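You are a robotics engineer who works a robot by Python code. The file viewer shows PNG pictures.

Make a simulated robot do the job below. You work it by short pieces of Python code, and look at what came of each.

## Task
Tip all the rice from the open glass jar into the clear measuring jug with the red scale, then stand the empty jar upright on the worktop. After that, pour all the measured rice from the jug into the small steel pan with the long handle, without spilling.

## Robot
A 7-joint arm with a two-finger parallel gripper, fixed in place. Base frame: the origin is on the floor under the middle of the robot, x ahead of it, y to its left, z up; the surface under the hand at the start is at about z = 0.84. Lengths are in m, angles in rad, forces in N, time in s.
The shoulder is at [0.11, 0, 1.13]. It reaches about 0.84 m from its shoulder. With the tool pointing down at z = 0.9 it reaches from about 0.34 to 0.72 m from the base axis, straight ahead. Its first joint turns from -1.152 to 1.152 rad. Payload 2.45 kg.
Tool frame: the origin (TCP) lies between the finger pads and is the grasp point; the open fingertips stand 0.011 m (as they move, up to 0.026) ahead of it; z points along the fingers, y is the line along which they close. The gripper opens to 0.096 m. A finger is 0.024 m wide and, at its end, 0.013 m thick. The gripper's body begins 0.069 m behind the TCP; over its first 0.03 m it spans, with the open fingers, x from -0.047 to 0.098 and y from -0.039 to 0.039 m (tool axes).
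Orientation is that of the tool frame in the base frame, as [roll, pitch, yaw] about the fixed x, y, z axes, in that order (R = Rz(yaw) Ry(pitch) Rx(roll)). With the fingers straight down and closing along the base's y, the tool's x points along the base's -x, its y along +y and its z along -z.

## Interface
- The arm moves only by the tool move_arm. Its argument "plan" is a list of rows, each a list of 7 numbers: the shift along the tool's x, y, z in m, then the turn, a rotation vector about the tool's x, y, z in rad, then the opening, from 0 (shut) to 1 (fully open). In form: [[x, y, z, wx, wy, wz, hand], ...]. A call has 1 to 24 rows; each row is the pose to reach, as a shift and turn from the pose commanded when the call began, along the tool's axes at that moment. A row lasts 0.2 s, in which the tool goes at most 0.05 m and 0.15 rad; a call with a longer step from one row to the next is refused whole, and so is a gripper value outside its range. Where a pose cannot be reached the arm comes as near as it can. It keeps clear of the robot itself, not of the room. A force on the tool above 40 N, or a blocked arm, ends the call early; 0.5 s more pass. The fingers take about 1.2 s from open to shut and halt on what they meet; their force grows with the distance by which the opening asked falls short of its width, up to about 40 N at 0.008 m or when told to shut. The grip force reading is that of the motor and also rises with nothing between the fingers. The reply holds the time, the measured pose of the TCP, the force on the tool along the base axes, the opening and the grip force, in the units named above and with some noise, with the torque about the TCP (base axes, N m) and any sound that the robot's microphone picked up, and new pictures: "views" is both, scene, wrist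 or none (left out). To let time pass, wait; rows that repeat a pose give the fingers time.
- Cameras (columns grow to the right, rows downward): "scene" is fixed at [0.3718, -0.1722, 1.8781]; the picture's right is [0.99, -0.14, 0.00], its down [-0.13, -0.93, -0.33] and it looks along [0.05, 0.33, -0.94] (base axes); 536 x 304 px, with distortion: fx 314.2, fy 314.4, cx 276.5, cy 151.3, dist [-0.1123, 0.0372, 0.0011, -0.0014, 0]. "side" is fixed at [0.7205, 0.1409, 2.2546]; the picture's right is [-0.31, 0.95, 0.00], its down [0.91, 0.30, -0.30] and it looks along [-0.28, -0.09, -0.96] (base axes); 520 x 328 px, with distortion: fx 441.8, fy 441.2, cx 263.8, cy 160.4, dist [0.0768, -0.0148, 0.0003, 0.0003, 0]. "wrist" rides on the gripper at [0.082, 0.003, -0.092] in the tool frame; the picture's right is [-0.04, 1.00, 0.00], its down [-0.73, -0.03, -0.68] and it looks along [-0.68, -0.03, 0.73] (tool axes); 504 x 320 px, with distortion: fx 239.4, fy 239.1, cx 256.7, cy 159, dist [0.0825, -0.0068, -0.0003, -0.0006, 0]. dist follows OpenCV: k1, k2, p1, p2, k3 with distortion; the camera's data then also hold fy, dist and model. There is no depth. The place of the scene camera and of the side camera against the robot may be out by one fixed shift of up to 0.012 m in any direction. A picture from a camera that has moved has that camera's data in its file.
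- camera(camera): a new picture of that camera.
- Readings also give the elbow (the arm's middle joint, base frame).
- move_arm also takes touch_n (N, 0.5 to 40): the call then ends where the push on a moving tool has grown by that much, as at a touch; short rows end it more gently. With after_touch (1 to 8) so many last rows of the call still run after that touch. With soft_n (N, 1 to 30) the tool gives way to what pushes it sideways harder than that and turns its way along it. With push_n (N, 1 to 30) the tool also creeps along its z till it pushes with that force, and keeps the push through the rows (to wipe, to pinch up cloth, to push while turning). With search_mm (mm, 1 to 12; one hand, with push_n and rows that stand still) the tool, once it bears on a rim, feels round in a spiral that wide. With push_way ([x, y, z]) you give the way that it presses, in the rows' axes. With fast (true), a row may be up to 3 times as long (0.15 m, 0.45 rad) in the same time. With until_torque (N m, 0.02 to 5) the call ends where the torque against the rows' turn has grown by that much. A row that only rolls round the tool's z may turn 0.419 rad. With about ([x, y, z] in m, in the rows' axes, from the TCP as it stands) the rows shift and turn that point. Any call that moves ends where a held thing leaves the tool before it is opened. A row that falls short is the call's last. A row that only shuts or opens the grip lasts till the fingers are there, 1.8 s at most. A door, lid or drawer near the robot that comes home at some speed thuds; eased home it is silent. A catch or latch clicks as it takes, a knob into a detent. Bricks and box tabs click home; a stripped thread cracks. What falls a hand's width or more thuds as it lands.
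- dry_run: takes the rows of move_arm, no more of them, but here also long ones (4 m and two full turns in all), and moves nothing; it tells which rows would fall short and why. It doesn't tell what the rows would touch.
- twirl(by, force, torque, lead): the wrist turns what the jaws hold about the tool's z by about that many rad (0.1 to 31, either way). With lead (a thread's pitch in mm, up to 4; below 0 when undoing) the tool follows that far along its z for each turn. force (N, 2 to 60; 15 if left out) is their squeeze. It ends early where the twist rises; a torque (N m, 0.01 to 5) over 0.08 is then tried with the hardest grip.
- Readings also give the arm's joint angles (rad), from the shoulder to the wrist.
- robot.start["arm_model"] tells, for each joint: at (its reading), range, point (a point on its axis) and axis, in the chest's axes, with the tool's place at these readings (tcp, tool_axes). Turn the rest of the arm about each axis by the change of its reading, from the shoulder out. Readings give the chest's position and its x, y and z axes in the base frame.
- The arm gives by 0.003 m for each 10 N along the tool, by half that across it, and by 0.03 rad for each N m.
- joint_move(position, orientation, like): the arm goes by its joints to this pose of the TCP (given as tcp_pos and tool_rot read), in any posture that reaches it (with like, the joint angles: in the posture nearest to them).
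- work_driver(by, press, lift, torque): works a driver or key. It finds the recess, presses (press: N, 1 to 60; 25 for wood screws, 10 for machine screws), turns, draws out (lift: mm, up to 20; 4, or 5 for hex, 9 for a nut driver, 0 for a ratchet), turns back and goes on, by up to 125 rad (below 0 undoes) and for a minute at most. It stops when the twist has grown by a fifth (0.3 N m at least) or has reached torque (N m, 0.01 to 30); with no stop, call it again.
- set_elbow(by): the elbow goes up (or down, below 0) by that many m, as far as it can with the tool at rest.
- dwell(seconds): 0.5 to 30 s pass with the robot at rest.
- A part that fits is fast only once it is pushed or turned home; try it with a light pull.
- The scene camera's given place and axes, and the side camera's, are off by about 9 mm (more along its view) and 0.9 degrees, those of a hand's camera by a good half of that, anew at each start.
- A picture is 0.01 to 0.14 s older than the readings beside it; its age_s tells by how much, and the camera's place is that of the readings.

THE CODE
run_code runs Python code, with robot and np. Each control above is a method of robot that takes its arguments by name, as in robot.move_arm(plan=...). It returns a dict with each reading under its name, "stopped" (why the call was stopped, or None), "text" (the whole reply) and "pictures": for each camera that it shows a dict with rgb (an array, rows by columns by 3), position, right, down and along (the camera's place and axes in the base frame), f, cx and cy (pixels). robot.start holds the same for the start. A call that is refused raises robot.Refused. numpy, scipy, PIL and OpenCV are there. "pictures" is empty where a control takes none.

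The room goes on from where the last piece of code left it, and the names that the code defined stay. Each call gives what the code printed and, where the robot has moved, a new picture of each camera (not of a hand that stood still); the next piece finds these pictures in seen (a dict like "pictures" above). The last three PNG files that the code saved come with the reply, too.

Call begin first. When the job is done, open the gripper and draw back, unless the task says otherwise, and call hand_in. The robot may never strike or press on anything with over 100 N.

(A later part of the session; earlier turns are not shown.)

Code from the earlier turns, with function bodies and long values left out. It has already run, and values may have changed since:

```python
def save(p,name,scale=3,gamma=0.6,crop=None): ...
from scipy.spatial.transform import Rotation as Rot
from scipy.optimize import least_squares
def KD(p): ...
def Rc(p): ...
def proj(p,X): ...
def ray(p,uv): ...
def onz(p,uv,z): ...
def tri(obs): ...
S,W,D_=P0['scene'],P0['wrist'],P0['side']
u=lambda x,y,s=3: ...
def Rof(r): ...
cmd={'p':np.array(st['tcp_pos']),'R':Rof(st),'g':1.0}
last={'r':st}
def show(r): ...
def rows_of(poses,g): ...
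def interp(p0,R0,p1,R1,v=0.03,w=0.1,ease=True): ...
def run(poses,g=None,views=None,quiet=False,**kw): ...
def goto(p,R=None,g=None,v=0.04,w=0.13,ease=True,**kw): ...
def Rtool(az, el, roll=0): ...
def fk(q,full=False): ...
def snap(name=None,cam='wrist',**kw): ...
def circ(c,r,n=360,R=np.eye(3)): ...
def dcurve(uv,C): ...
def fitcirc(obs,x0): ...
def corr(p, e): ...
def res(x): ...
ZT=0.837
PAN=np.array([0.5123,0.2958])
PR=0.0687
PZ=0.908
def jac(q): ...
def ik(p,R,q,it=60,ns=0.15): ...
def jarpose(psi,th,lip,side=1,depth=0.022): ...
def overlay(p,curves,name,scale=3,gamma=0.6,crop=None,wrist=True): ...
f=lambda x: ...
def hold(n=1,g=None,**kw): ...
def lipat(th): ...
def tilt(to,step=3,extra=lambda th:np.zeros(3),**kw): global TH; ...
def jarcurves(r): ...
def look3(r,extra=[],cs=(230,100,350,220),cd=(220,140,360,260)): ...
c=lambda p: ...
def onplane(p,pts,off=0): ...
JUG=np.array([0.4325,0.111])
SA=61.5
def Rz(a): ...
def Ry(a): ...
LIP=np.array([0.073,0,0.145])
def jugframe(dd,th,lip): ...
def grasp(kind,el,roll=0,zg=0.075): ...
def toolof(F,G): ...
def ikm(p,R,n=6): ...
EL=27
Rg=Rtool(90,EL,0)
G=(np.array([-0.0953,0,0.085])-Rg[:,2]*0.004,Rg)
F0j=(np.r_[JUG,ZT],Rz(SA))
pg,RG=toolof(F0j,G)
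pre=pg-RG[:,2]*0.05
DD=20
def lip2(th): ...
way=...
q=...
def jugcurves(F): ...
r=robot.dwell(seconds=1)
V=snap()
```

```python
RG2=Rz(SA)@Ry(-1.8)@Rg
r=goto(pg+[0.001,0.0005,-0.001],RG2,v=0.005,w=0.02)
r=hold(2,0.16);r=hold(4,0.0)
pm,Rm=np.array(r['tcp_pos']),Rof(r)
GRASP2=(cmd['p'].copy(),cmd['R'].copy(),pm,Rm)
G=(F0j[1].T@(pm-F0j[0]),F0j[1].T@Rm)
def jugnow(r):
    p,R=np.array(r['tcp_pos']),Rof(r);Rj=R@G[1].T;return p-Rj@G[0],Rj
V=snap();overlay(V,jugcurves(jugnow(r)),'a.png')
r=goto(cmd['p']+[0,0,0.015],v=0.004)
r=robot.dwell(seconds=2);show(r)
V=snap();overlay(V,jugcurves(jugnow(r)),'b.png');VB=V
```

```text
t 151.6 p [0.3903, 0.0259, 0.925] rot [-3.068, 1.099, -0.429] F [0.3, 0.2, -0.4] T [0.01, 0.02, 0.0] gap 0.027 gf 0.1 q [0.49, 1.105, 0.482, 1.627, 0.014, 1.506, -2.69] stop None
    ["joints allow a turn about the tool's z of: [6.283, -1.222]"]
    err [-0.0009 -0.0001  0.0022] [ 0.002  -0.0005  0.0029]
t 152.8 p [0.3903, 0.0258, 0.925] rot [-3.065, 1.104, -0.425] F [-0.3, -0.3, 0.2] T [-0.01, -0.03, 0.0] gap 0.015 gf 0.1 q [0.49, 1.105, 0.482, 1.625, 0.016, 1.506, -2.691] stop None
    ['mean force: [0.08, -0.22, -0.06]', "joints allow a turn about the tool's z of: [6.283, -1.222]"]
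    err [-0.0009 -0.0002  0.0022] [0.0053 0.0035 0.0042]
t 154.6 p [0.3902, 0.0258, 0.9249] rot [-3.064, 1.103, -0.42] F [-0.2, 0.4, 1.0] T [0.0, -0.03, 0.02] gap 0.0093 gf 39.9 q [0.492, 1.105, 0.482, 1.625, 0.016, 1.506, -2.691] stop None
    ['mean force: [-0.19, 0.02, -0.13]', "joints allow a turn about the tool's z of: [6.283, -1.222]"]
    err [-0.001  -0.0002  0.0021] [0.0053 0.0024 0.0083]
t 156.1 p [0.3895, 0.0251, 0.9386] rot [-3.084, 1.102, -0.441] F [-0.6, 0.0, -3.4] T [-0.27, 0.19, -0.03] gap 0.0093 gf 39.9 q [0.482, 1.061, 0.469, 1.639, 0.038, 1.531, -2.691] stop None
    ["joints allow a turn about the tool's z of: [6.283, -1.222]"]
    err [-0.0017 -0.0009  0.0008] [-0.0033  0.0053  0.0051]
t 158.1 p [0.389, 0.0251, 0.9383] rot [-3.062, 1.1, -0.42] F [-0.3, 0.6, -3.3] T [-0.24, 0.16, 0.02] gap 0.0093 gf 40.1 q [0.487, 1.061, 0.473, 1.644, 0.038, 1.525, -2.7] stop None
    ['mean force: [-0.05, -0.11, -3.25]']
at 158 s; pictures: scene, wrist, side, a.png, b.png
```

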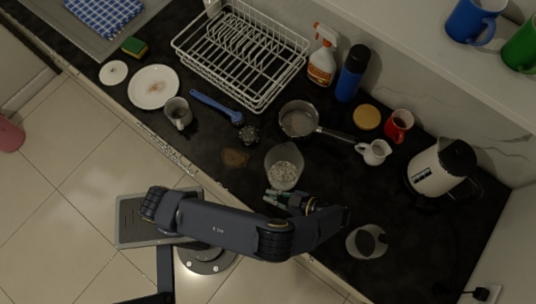

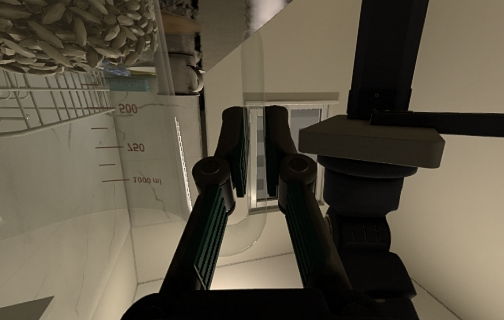

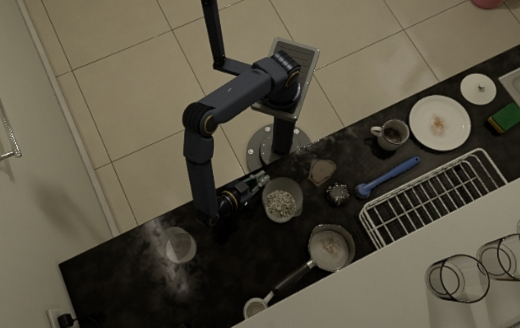

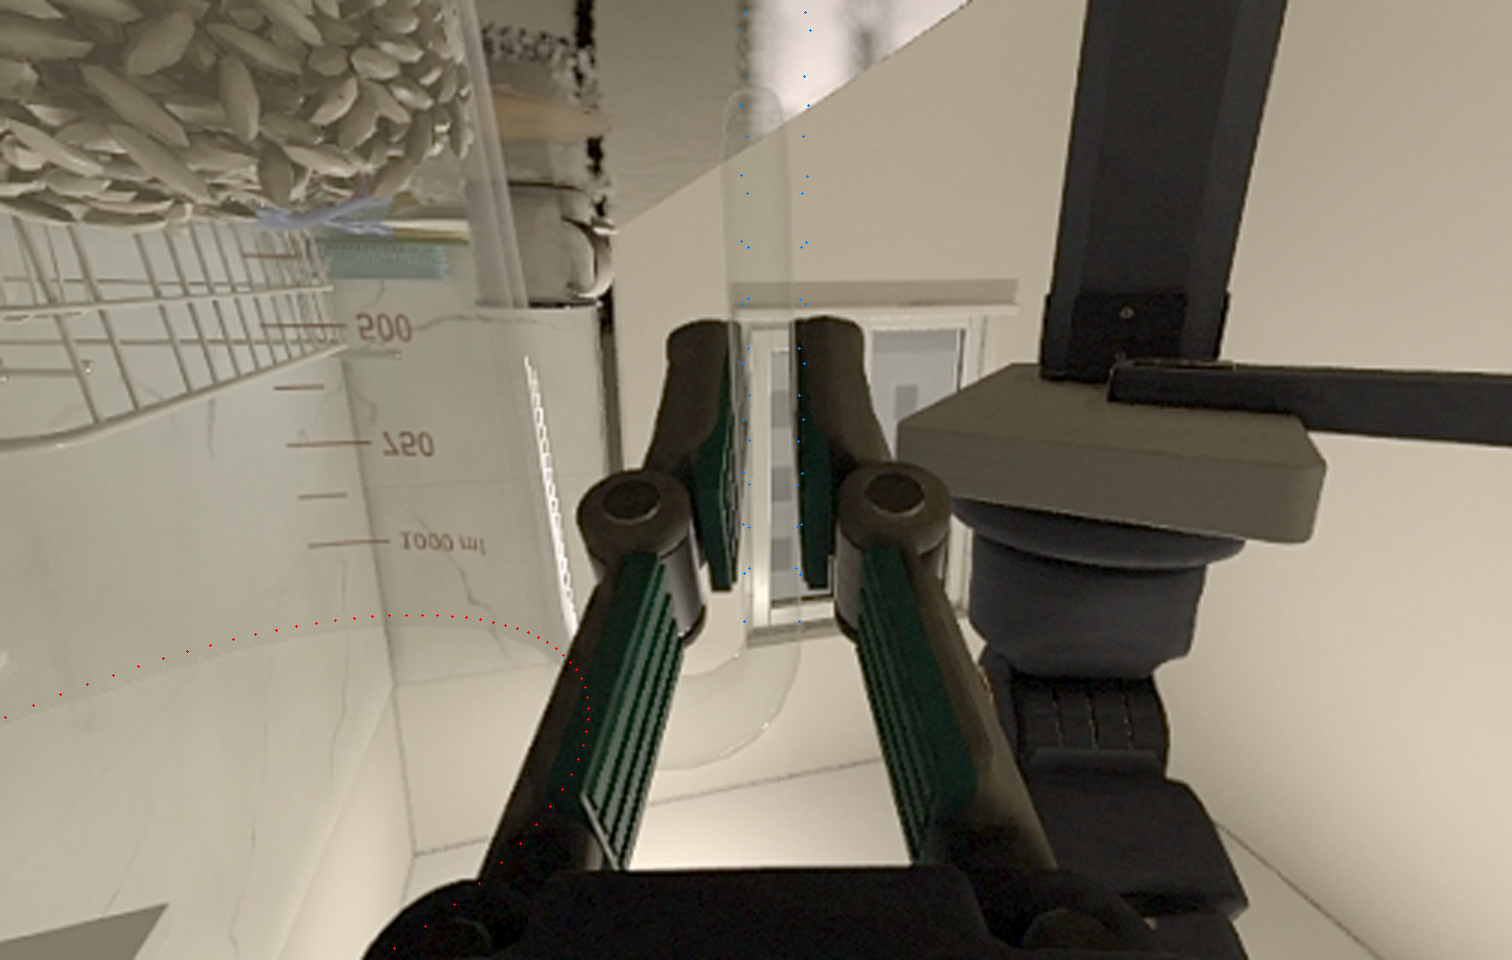

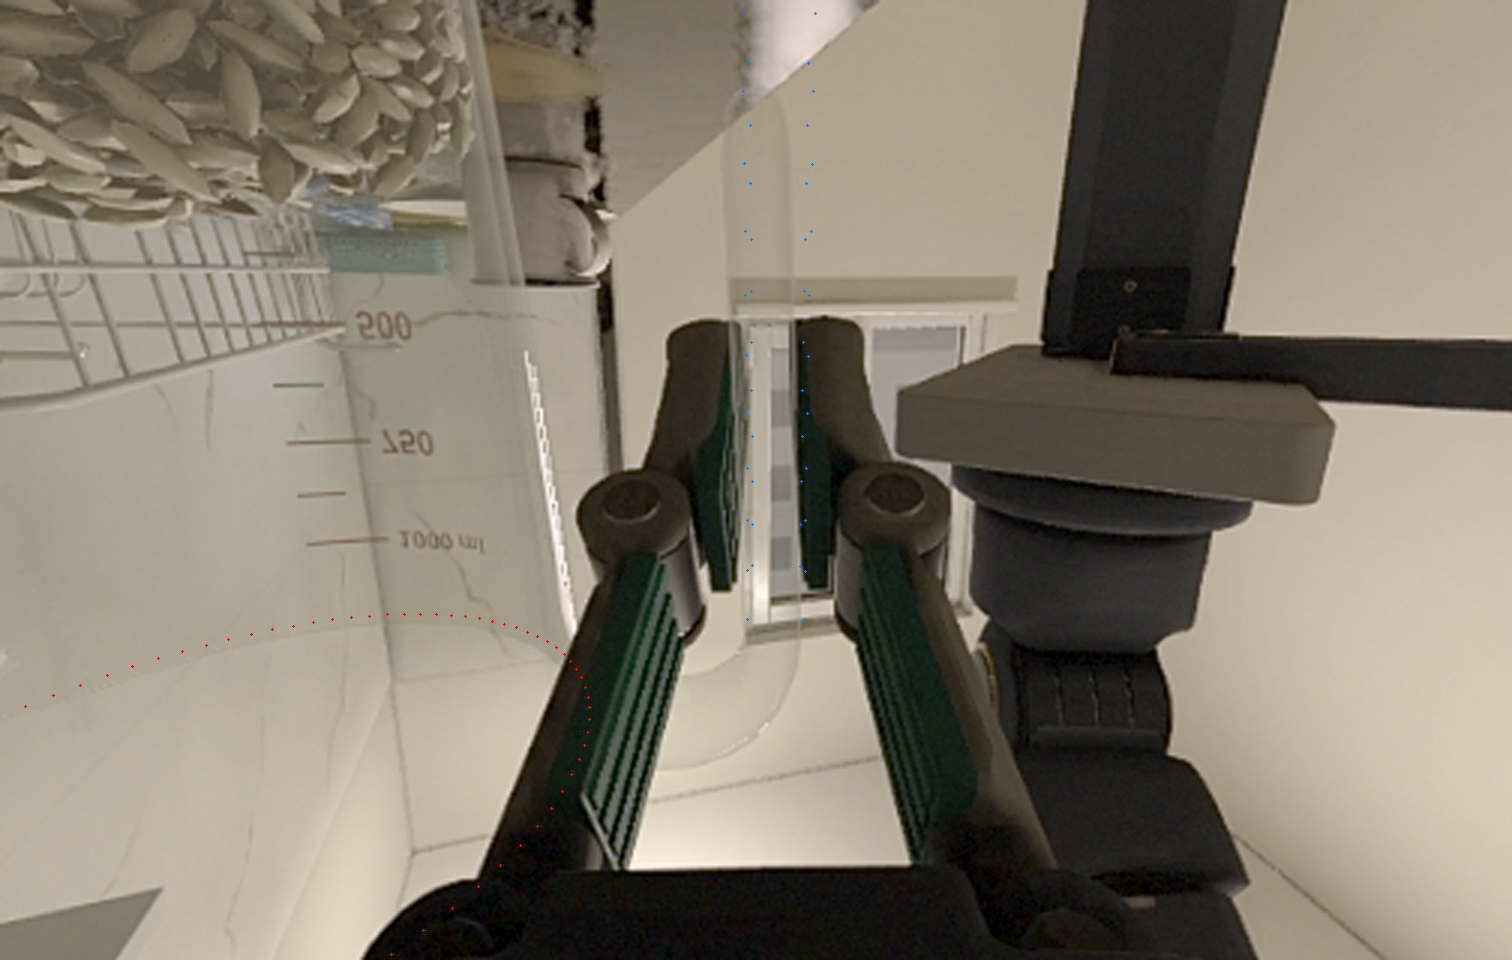

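```python
ddf=lambda th:np.interp(th,[0,95,135],[20,20,5])
def lip2(th):
    dv=Rz(ddf(th))[:,0]
    s=np.interp(th,[0,60,90,110,135],[0.025,0.025,0.022,0.02,0.012])
    h=np.interp(th,[0,30,45,60,70,80,90,135],[0.225,0.175,0.135,0.085,0.052,0.026,0.013,0.013])
    return np.r_[PAN,PZ+h]-dv*s
jp=lambda th,ex=0:toolof(jugframe(ddf(th),th,lip2(th)+[0,0,ex]),G)
r=goto(cmd['p']+[0,0,0.125],v=0.02)
way=[jp(th) for th in(0,20,40,60,80,90,100,110,120,130,135)]
print(robot.dry_run(plan=rows_of(way,0.0))['text'])
r=goto(*jp(0),v=0.025,w=0.07)
TH=0
def tilt2(to,step=3,ex=lambda th:0,**kw):
    global TH
    n=max(1,int(np.ceil(abs(to-TH)/step)))
    r=run([jp(th,ex(th)) for th in np.linspace(TH,to,n+1)[1:]],**kw);TH=to
    o,R=jugnow(r);print('lip',o+R@LIP,'rel pan',o+R@LIP-np.r_[PAN,PZ],'elbow',r['elbow']);return r
r=tilt2(45,3)
def look4(r):
    cur=[circ([*PAN,PZ],PR,90)]+jugcurves(jugnow(r))
    overlay(snap(),cur,'w.png')
    save(snap(cam='scene'),'s.png',scale=7,crop=(220,70,360,180));save(snap(cam='side'),'d.png',scale=7,crop=(260,170,390,290))
look4(r)
```

```text
t 160.4 p [0.3902, 0.0259, 1.0649] rot [-3.062, 1.1, -0.42] F [0.2, -0.2, -3.7] T [-0.26, 0.17, -0.04] gap 0.0093 gf 39.5 q [0.552, 0.778, 0.571, 1.681, 0.143, 1.751, -2.63] stop None
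    ["joints allow a turn about the tool's z of: [6.283, -1.396]"]
    err [-0.001  -0.0001  0.0021] [ 0.0049 -0.0007  0.0065]
every row is in reach
t 164.2 p [0.3293, 0.2264, 1.0779] rot [-3.063, 1.104, -1.141] F [-0.4, -0.5, -3.5] T [-0.1, 0.26, -0.01] gap 0.0093 gf 40.0 q [0.52, 0.422, 0.764, 2.351, 1.037, 0.993, -2.555] stop None
    ["joints allow a turn about the tool's z of: [5.585, -2.443]"]
    err [-0.0028 -0.0001  0.002 ] [0.0011 0.     0.0024]
t 167.5 p [0.3388, 0.2296, 1.1234] rot [2.02, 0.717, -2.144] F [-0.2, 0.2, -2.6] T [-0.04, 0.13, 0.03] gap 0.0093 gf 40.0 q [0.342, 0.522, 0.661, 2.04, 0.815, 1.374, -1.592] stop None
    ["joints allow a turn about the tool's z of: [4.712, -3.142]"]
    err [-0.0016  0.0001  0.0019] [-0.0009 -0.0046  0.0068]
lip [0.4872 0.2883 1.0456] rel pan [-0.0251 -0.0075  0.1376] elbow [0.2857, -0.0438, 1.3984]
at 168 s; pictures: scene, wrist, side, w.png, s.png, d.png
```

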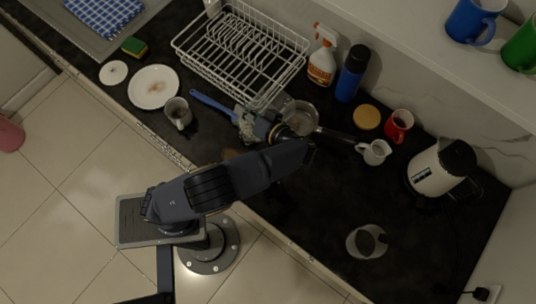

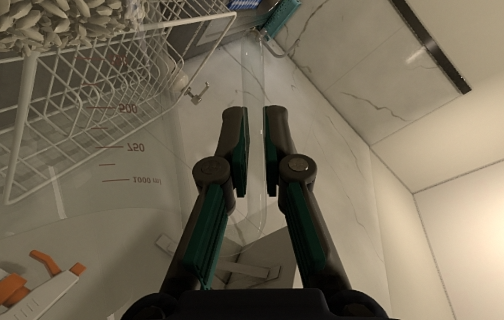

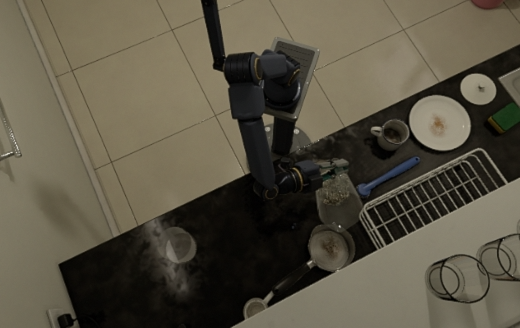

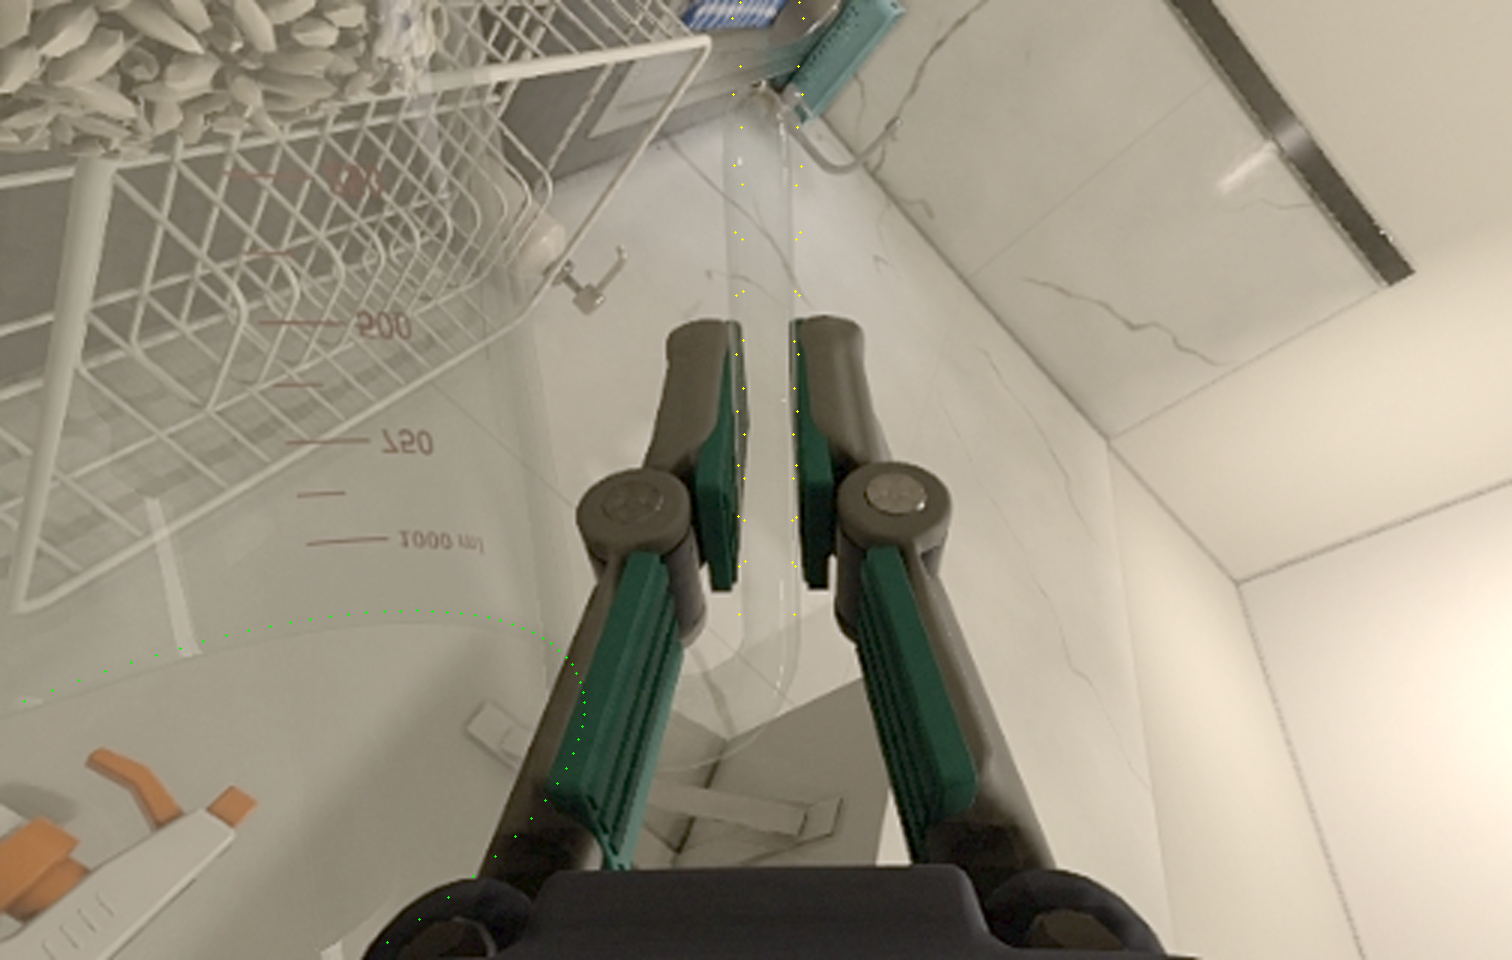

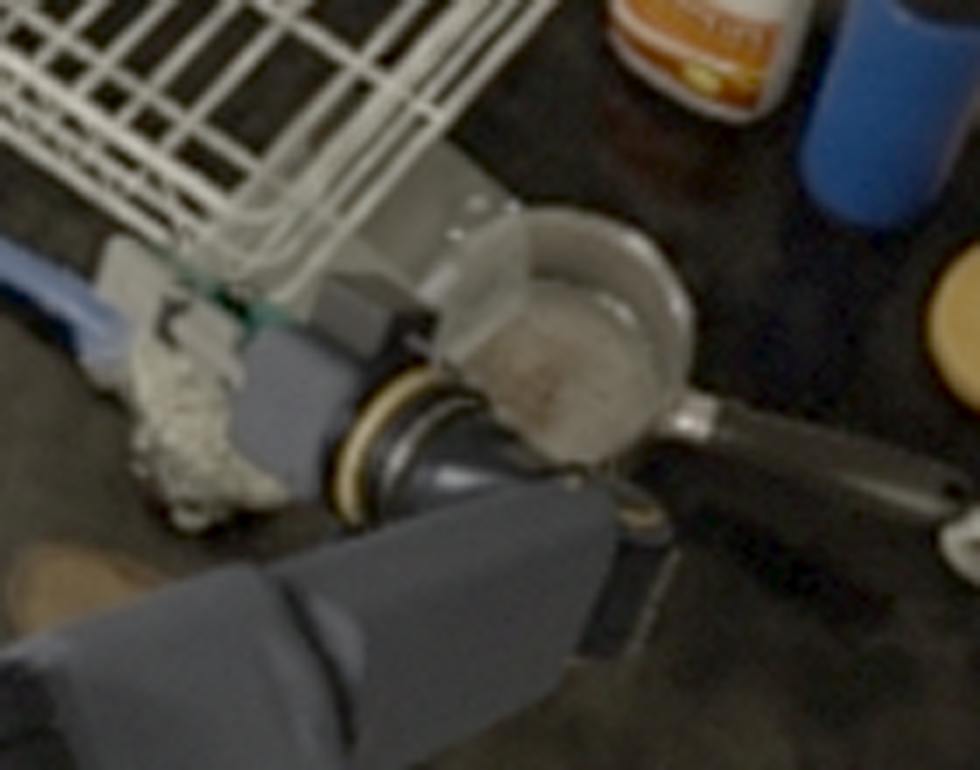

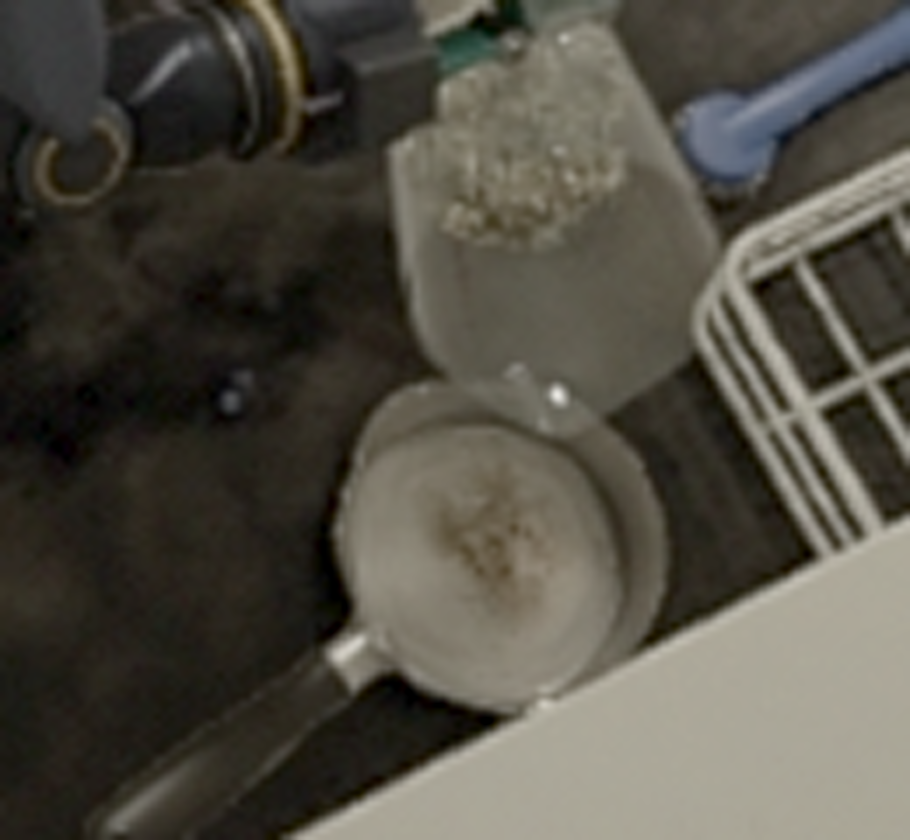

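```python
r=tilt2(82,1.6)
r=robot.dwell(seconds=1);show(r)
look4(r)
```

```text
t 173.3 p [0.4154, 0.2583, 1.0911] rot [1.642, 0.161, -2.315] F [0.0, -0.7, -2.6] T [0.06, -0.09, -0.02] gap 0.0093 gf 40.0 q [0.124, 0.942, 0.534, 1.583, 0.805, 1.621, -0.951] stop None
    ["joints allow a turn about the tool's z of: [4.189, -3.316]"]
    err [-0.0016  0.0009  0.0012] [ 0.0016 -0.0005  0.0049]
lip [0.4893 0.2895 0.9327] rel pan [-0.023  -0.0063  0.0247] elbow [0.3862, -0.0215, 1.2996]
t 174.5 p [0.4152, 0.2582, 1.0912] rot [1.642, 0.161, -2.317] F [0.9, 0.3, -3.8] T [0.03, -0.1, 0.02] gap 0.0093 gf 39.2 q [0.126, 0.941, 0.534, 1.585, 0.805, 1.62, -0.953] stop None
    ['mean force: [0.06, -0.2, -3.47]']
at 175 s; pictures: scene, wrist, side, w.png, s.png, d.png
```

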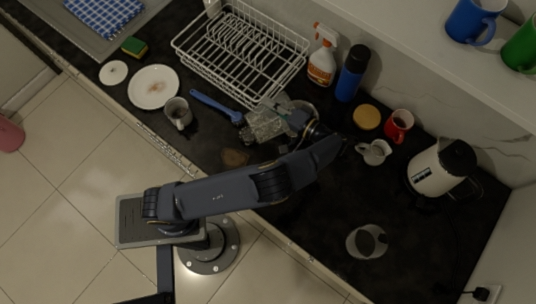

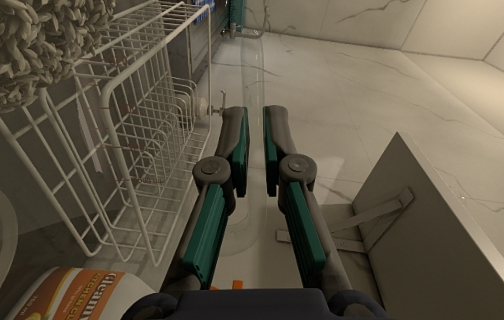

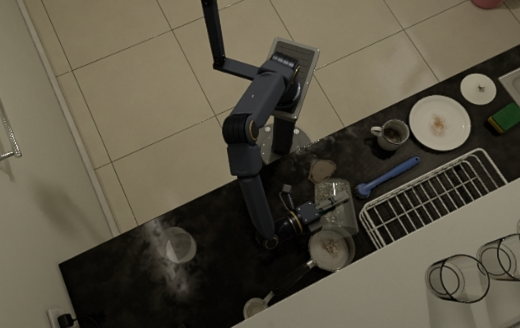

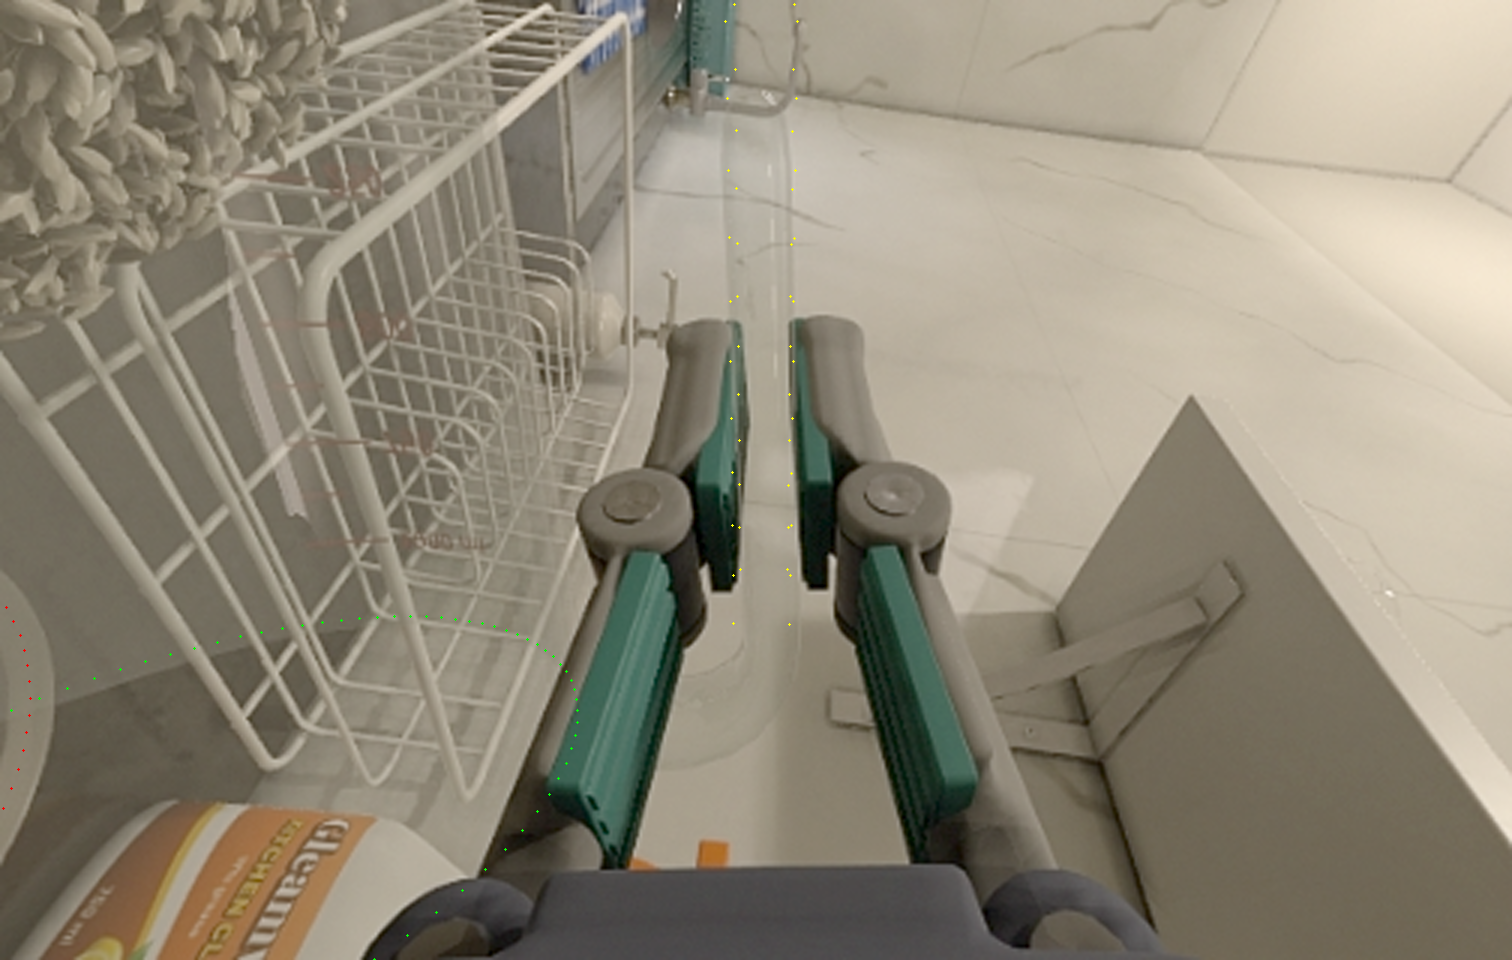

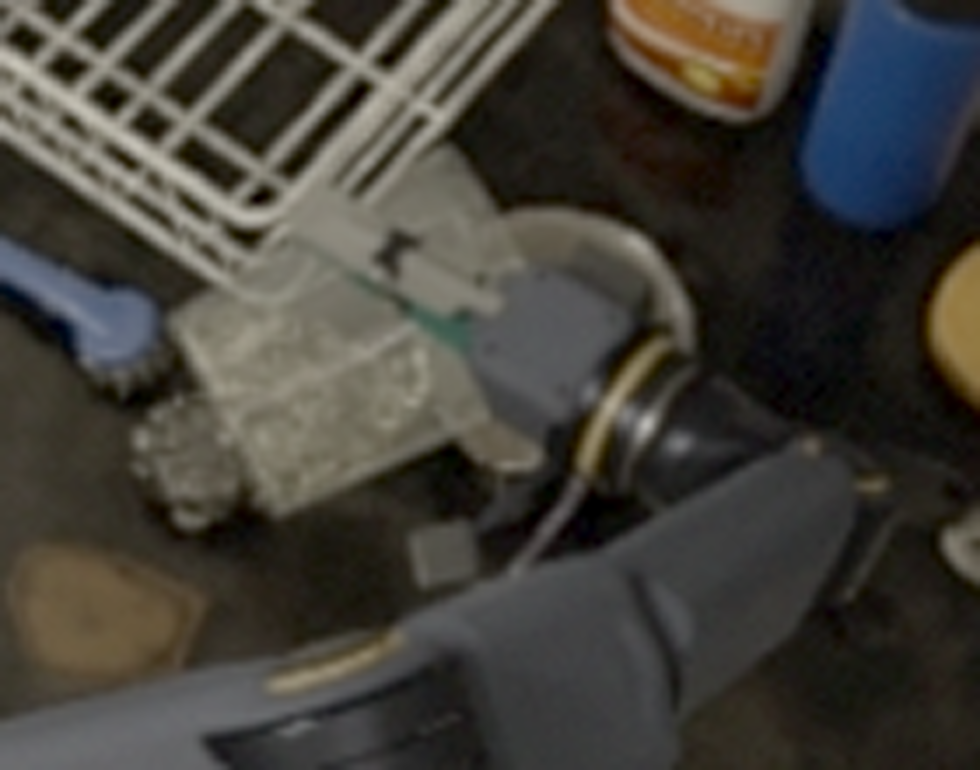

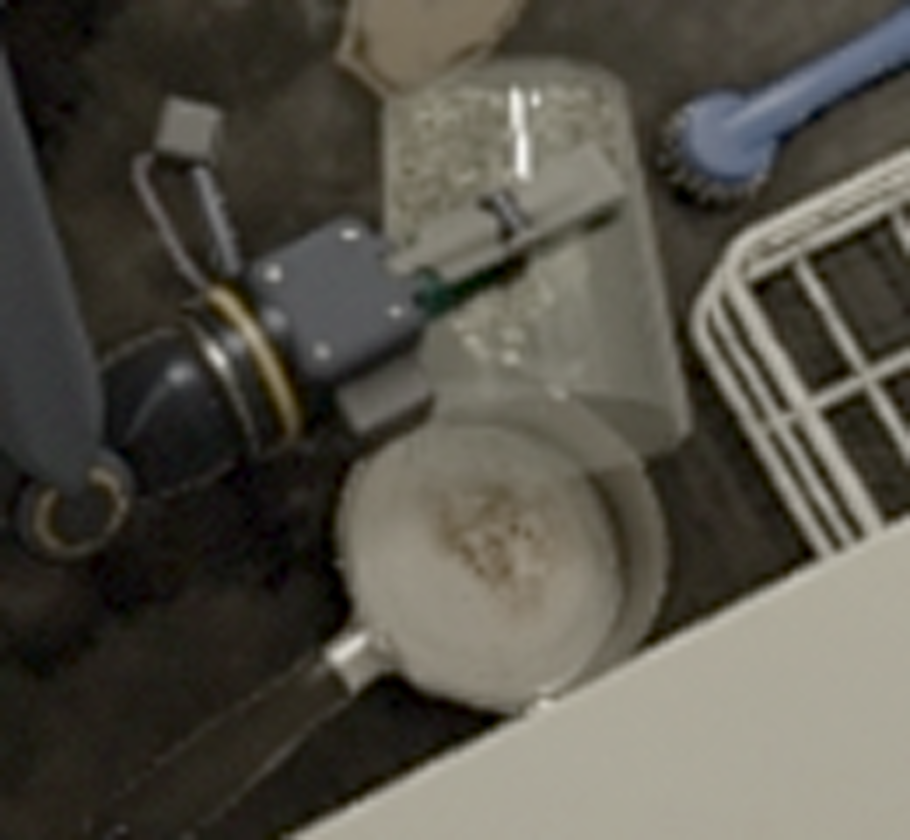

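```python
Ds=[snap(cam='side') for _ in range(6)]
Dm=dict(Ds[0]);Dm['rgb']=np.mean([d['rgb'] for d in Ds],0)
# calibrate side camera on things measured by the wrist camera
obsD=[(circ([*PAN,PZ],PR),[u(260*3+x*3/7,170*3+y*3/7) for x,y in[(668,540),(640,640),(540,712),(430,690),(350,590),(635,455)]]),
      (circ([*JUG,0.983],0.059),[u(160*3+x/2,140*3+y/2) for x,y in[(608,350),(735,228),(857,350),(650,258),(820,262)]])]
ptsD=[(np.array([0.812,-0.4783,0.835]),u(178,795)),(np.array([0.3263,0.2043,0.837]),u(160*3+948/2,140*3+279/2))]
def cD(p,e):
    q=dict(p);q['position']=p['position']+e[:3];q['right'],q['down'],q['along']=Rc(p)@Rot.from_rotvec(e[3:]).as_matrix().T;return q
f=lambda e:np.concatenate([e[:3]/0.01,e[3:]/0.015]+[dcurve(np.array(a),proj(cD(D_,e),C))*2 for C,a in obsD]+[(proj(cD(D_,e),X)[0]-a)*2 for X,a in ptsD])
s=least_squares(f,np.zeros(6),x_scale=.01);ED=s.x;print(ED,s.fun.round(1))
r=last['r'];cur=[circ([*PAN,PZ],PR,60)]+jugcurves(jugnow(r))+[np.r_[PAN,PZ]]
overlay(cD(Dm,ED),[cur[0],cur[1][::2],cur[2][::2],cur[4],cur[5]],'d.png',scale=10,crop=(290,170,380,280),wrist=False)
```

```text
[-0.0026  0.0084 -0.0103 -0.0005  0.005   0.0043] [-0.3  0.8 -1.  -0.   0.3  0.3  0.  -1.2  0.8  0.6  0.5 -0.3  1.1  0.6  0.9  0.6  1.2 -0.3 -0.6 -1.3 -0.3]
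at 175 s; pictures: d.png
```

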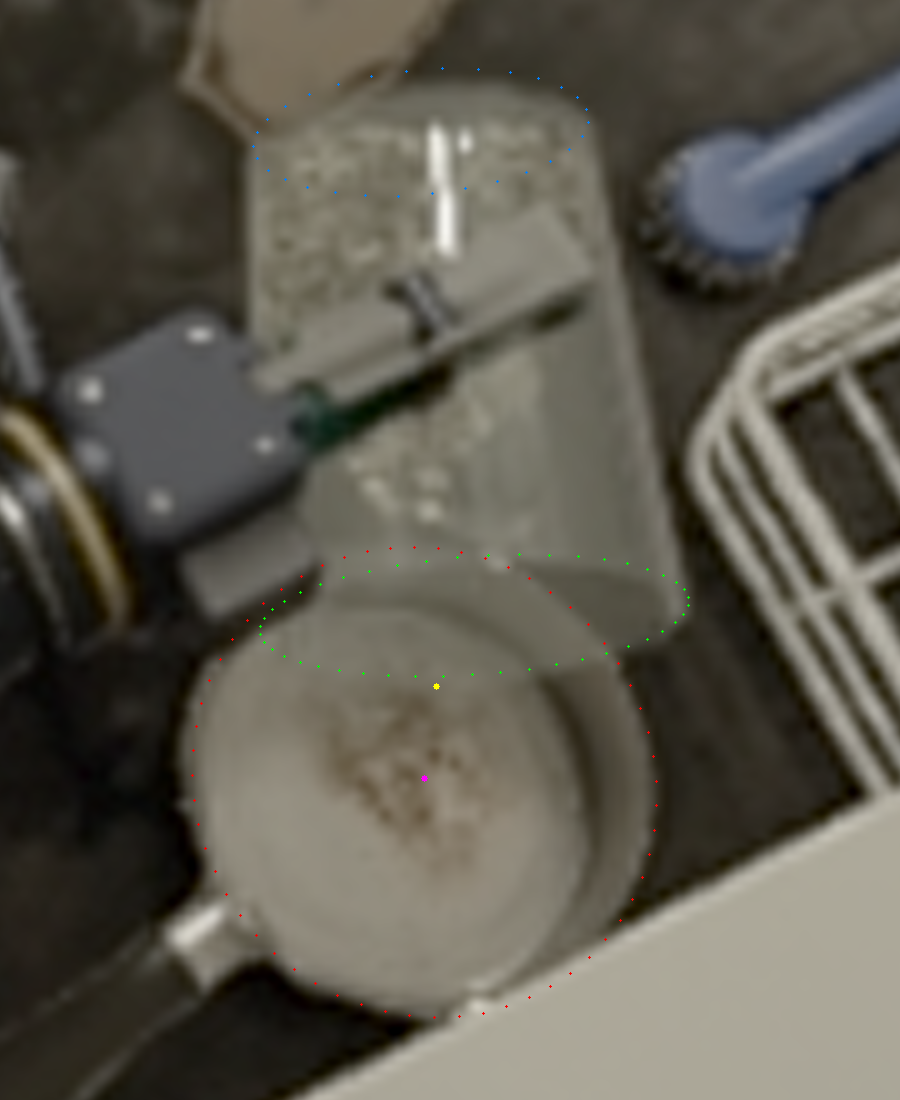

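```python
r=tilt2(98,0.45)
r=robot.dwell(seconds=1.5);show(r)
look4(r)
```

```text
t 183.4 p [0.4604, 0.276, 1.0964] rot [1.514, -0.089, -2.343] F [0.1, -0.3, -4.0] T [0.05, -0.14, 0.0] gap 0.0093 gf 39.9 q [0.056, 1.091, 0.513, 1.332, 0.895, 1.745, -0.607] stop None
    ["joints allow a turn about the tool's z of: [3.665, -3.316]"]
    err [-0.0016  0.0011  0.001 ] [0.0022 0.0011 0.0006]
lip [0.4904 0.2904 0.922 ] rel pan [-0.0219 -0.0054  0.014 ] elbow [0.4056, -0.0019, 1.2621]
t 185.1 p [0.4603, 0.2759, 1.0965] rot [1.514, -0.089, -2.343] F [0.3, -0.7, -2.4] T [0.03, -0.15, -0.05] gap 0.0093 gf 39.9 q [0.056, 1.091, 0.515, 1.332, 0.895, 1.745, -0.607] stop None
    ['mean force: [-0.08, 0.07, -3.38]']
at 185 s; pictures: scene, wrist, side, w.png, s.png, d.png
```

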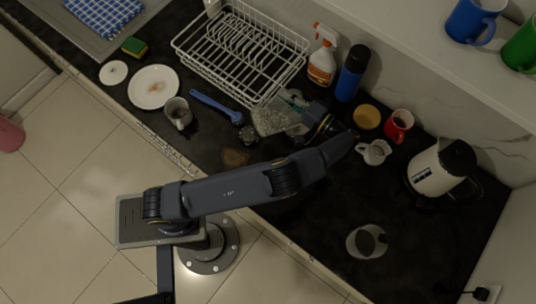

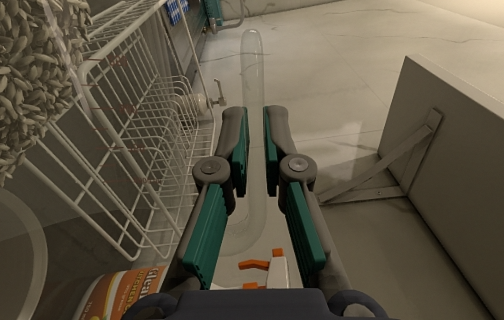

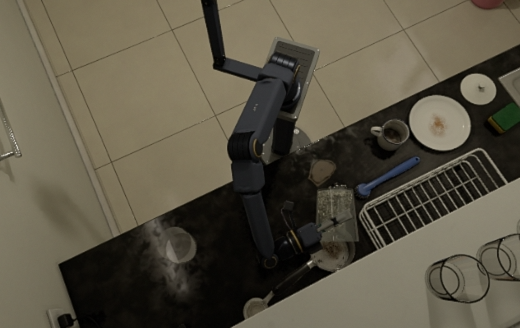

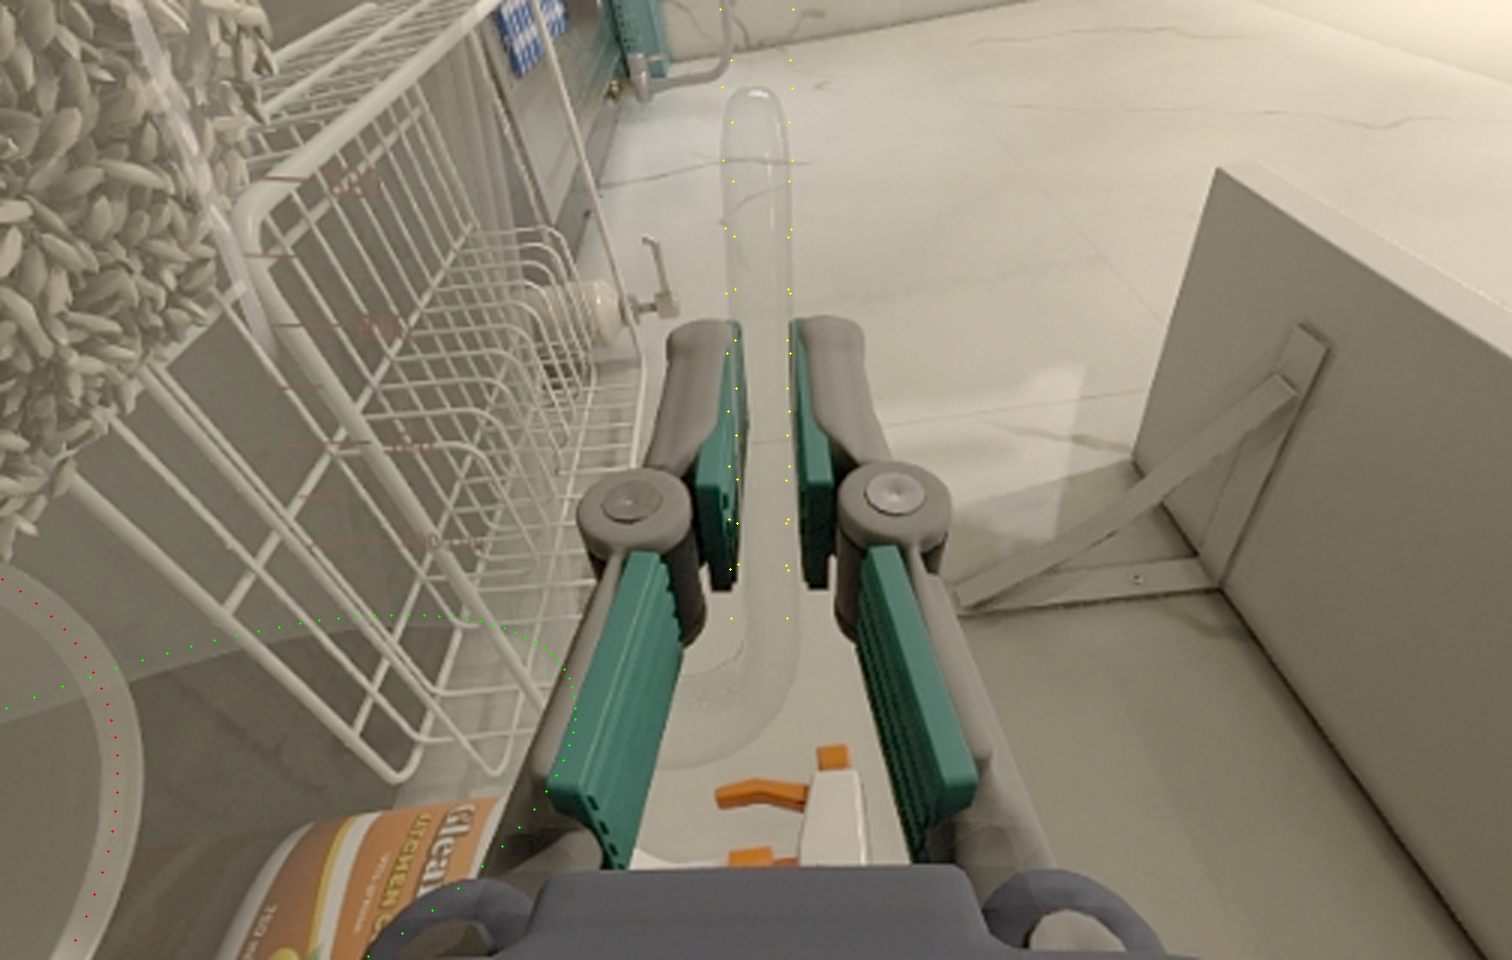

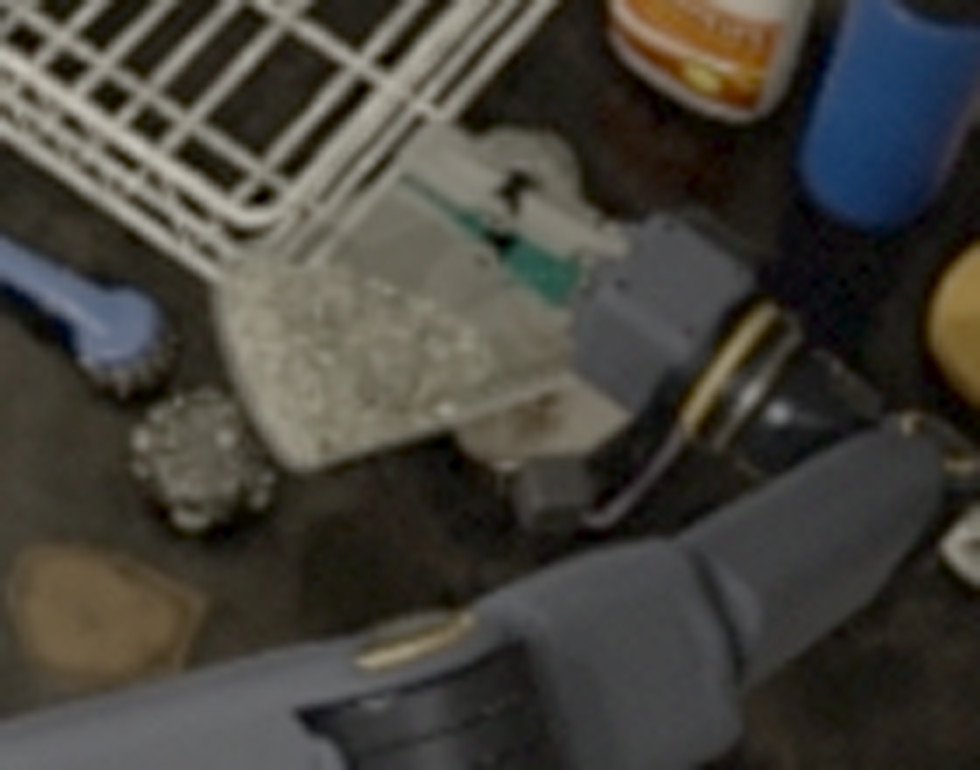

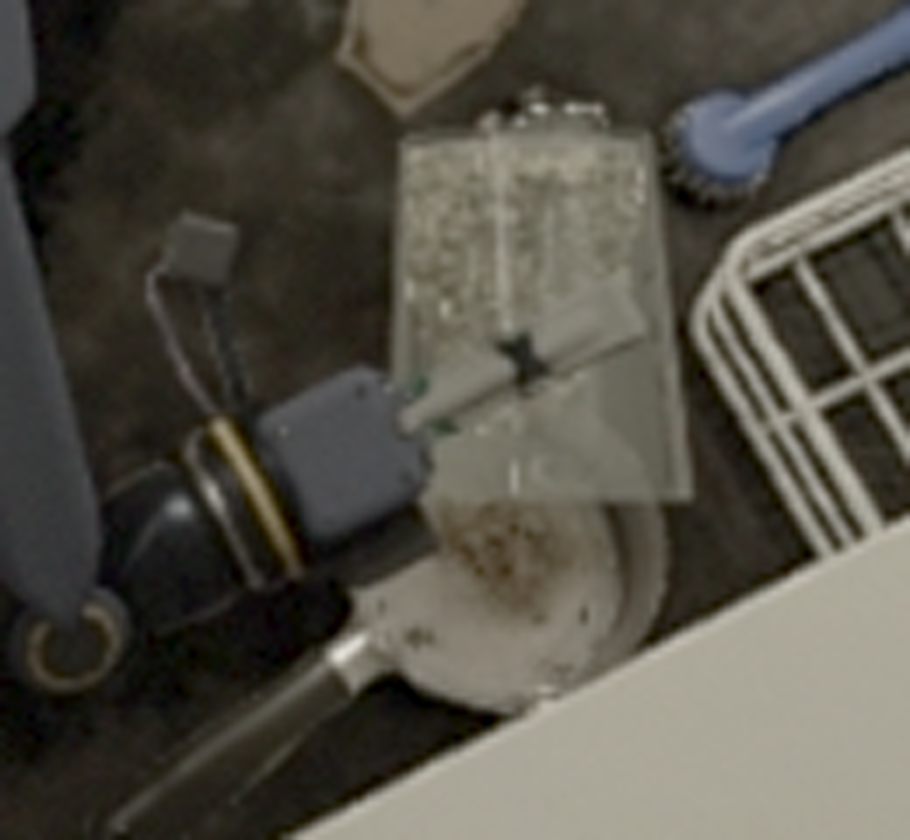

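```python
r=tilt2(109,0.3)
r=robot.dwell(seconds=2);show(r)
look4(r)
```

```text
t 193.1 p [0.4927, 0.2864, 1.1008] rot [1.427, -0.261, -2.392] F [0.1, -0.3, -2.7] T [0.01, -0.12, -0.01] gap 0.0093 gf 40.4 q [0.04, 1.162, 0.511, 1.218, 0.995, 1.758, -0.386] stop None
    ["joints allow a turn about the tool's z of: [3.491, -3.491]"]
    err [-0.0018 -0.0011  0.0023] [-0.0002  0.0004  0.0082]
lip [0.491  0.2895 0.9233] rel pan [-0.0213 -0.0063  0.0153] elbow [0.4183, 0.0007, 1.237]
t 195.3 p [0.4928, 0.2864, 1.1008] rot [1.428, -0.263, -2.394] F [-0.9, -0.6, -1.3] T [0.0, -0.08, -0.02] gap 0.0093 gf 39.7 q [0.04, 1.162, 0.511, 1.218, 0.995, 1.758, -0.384] stop None
    ['mean force: [0.11, -0.04, -1.77]']
at 197 s; pictures: scene, wrist, side, w.png, s.png, d.png
```

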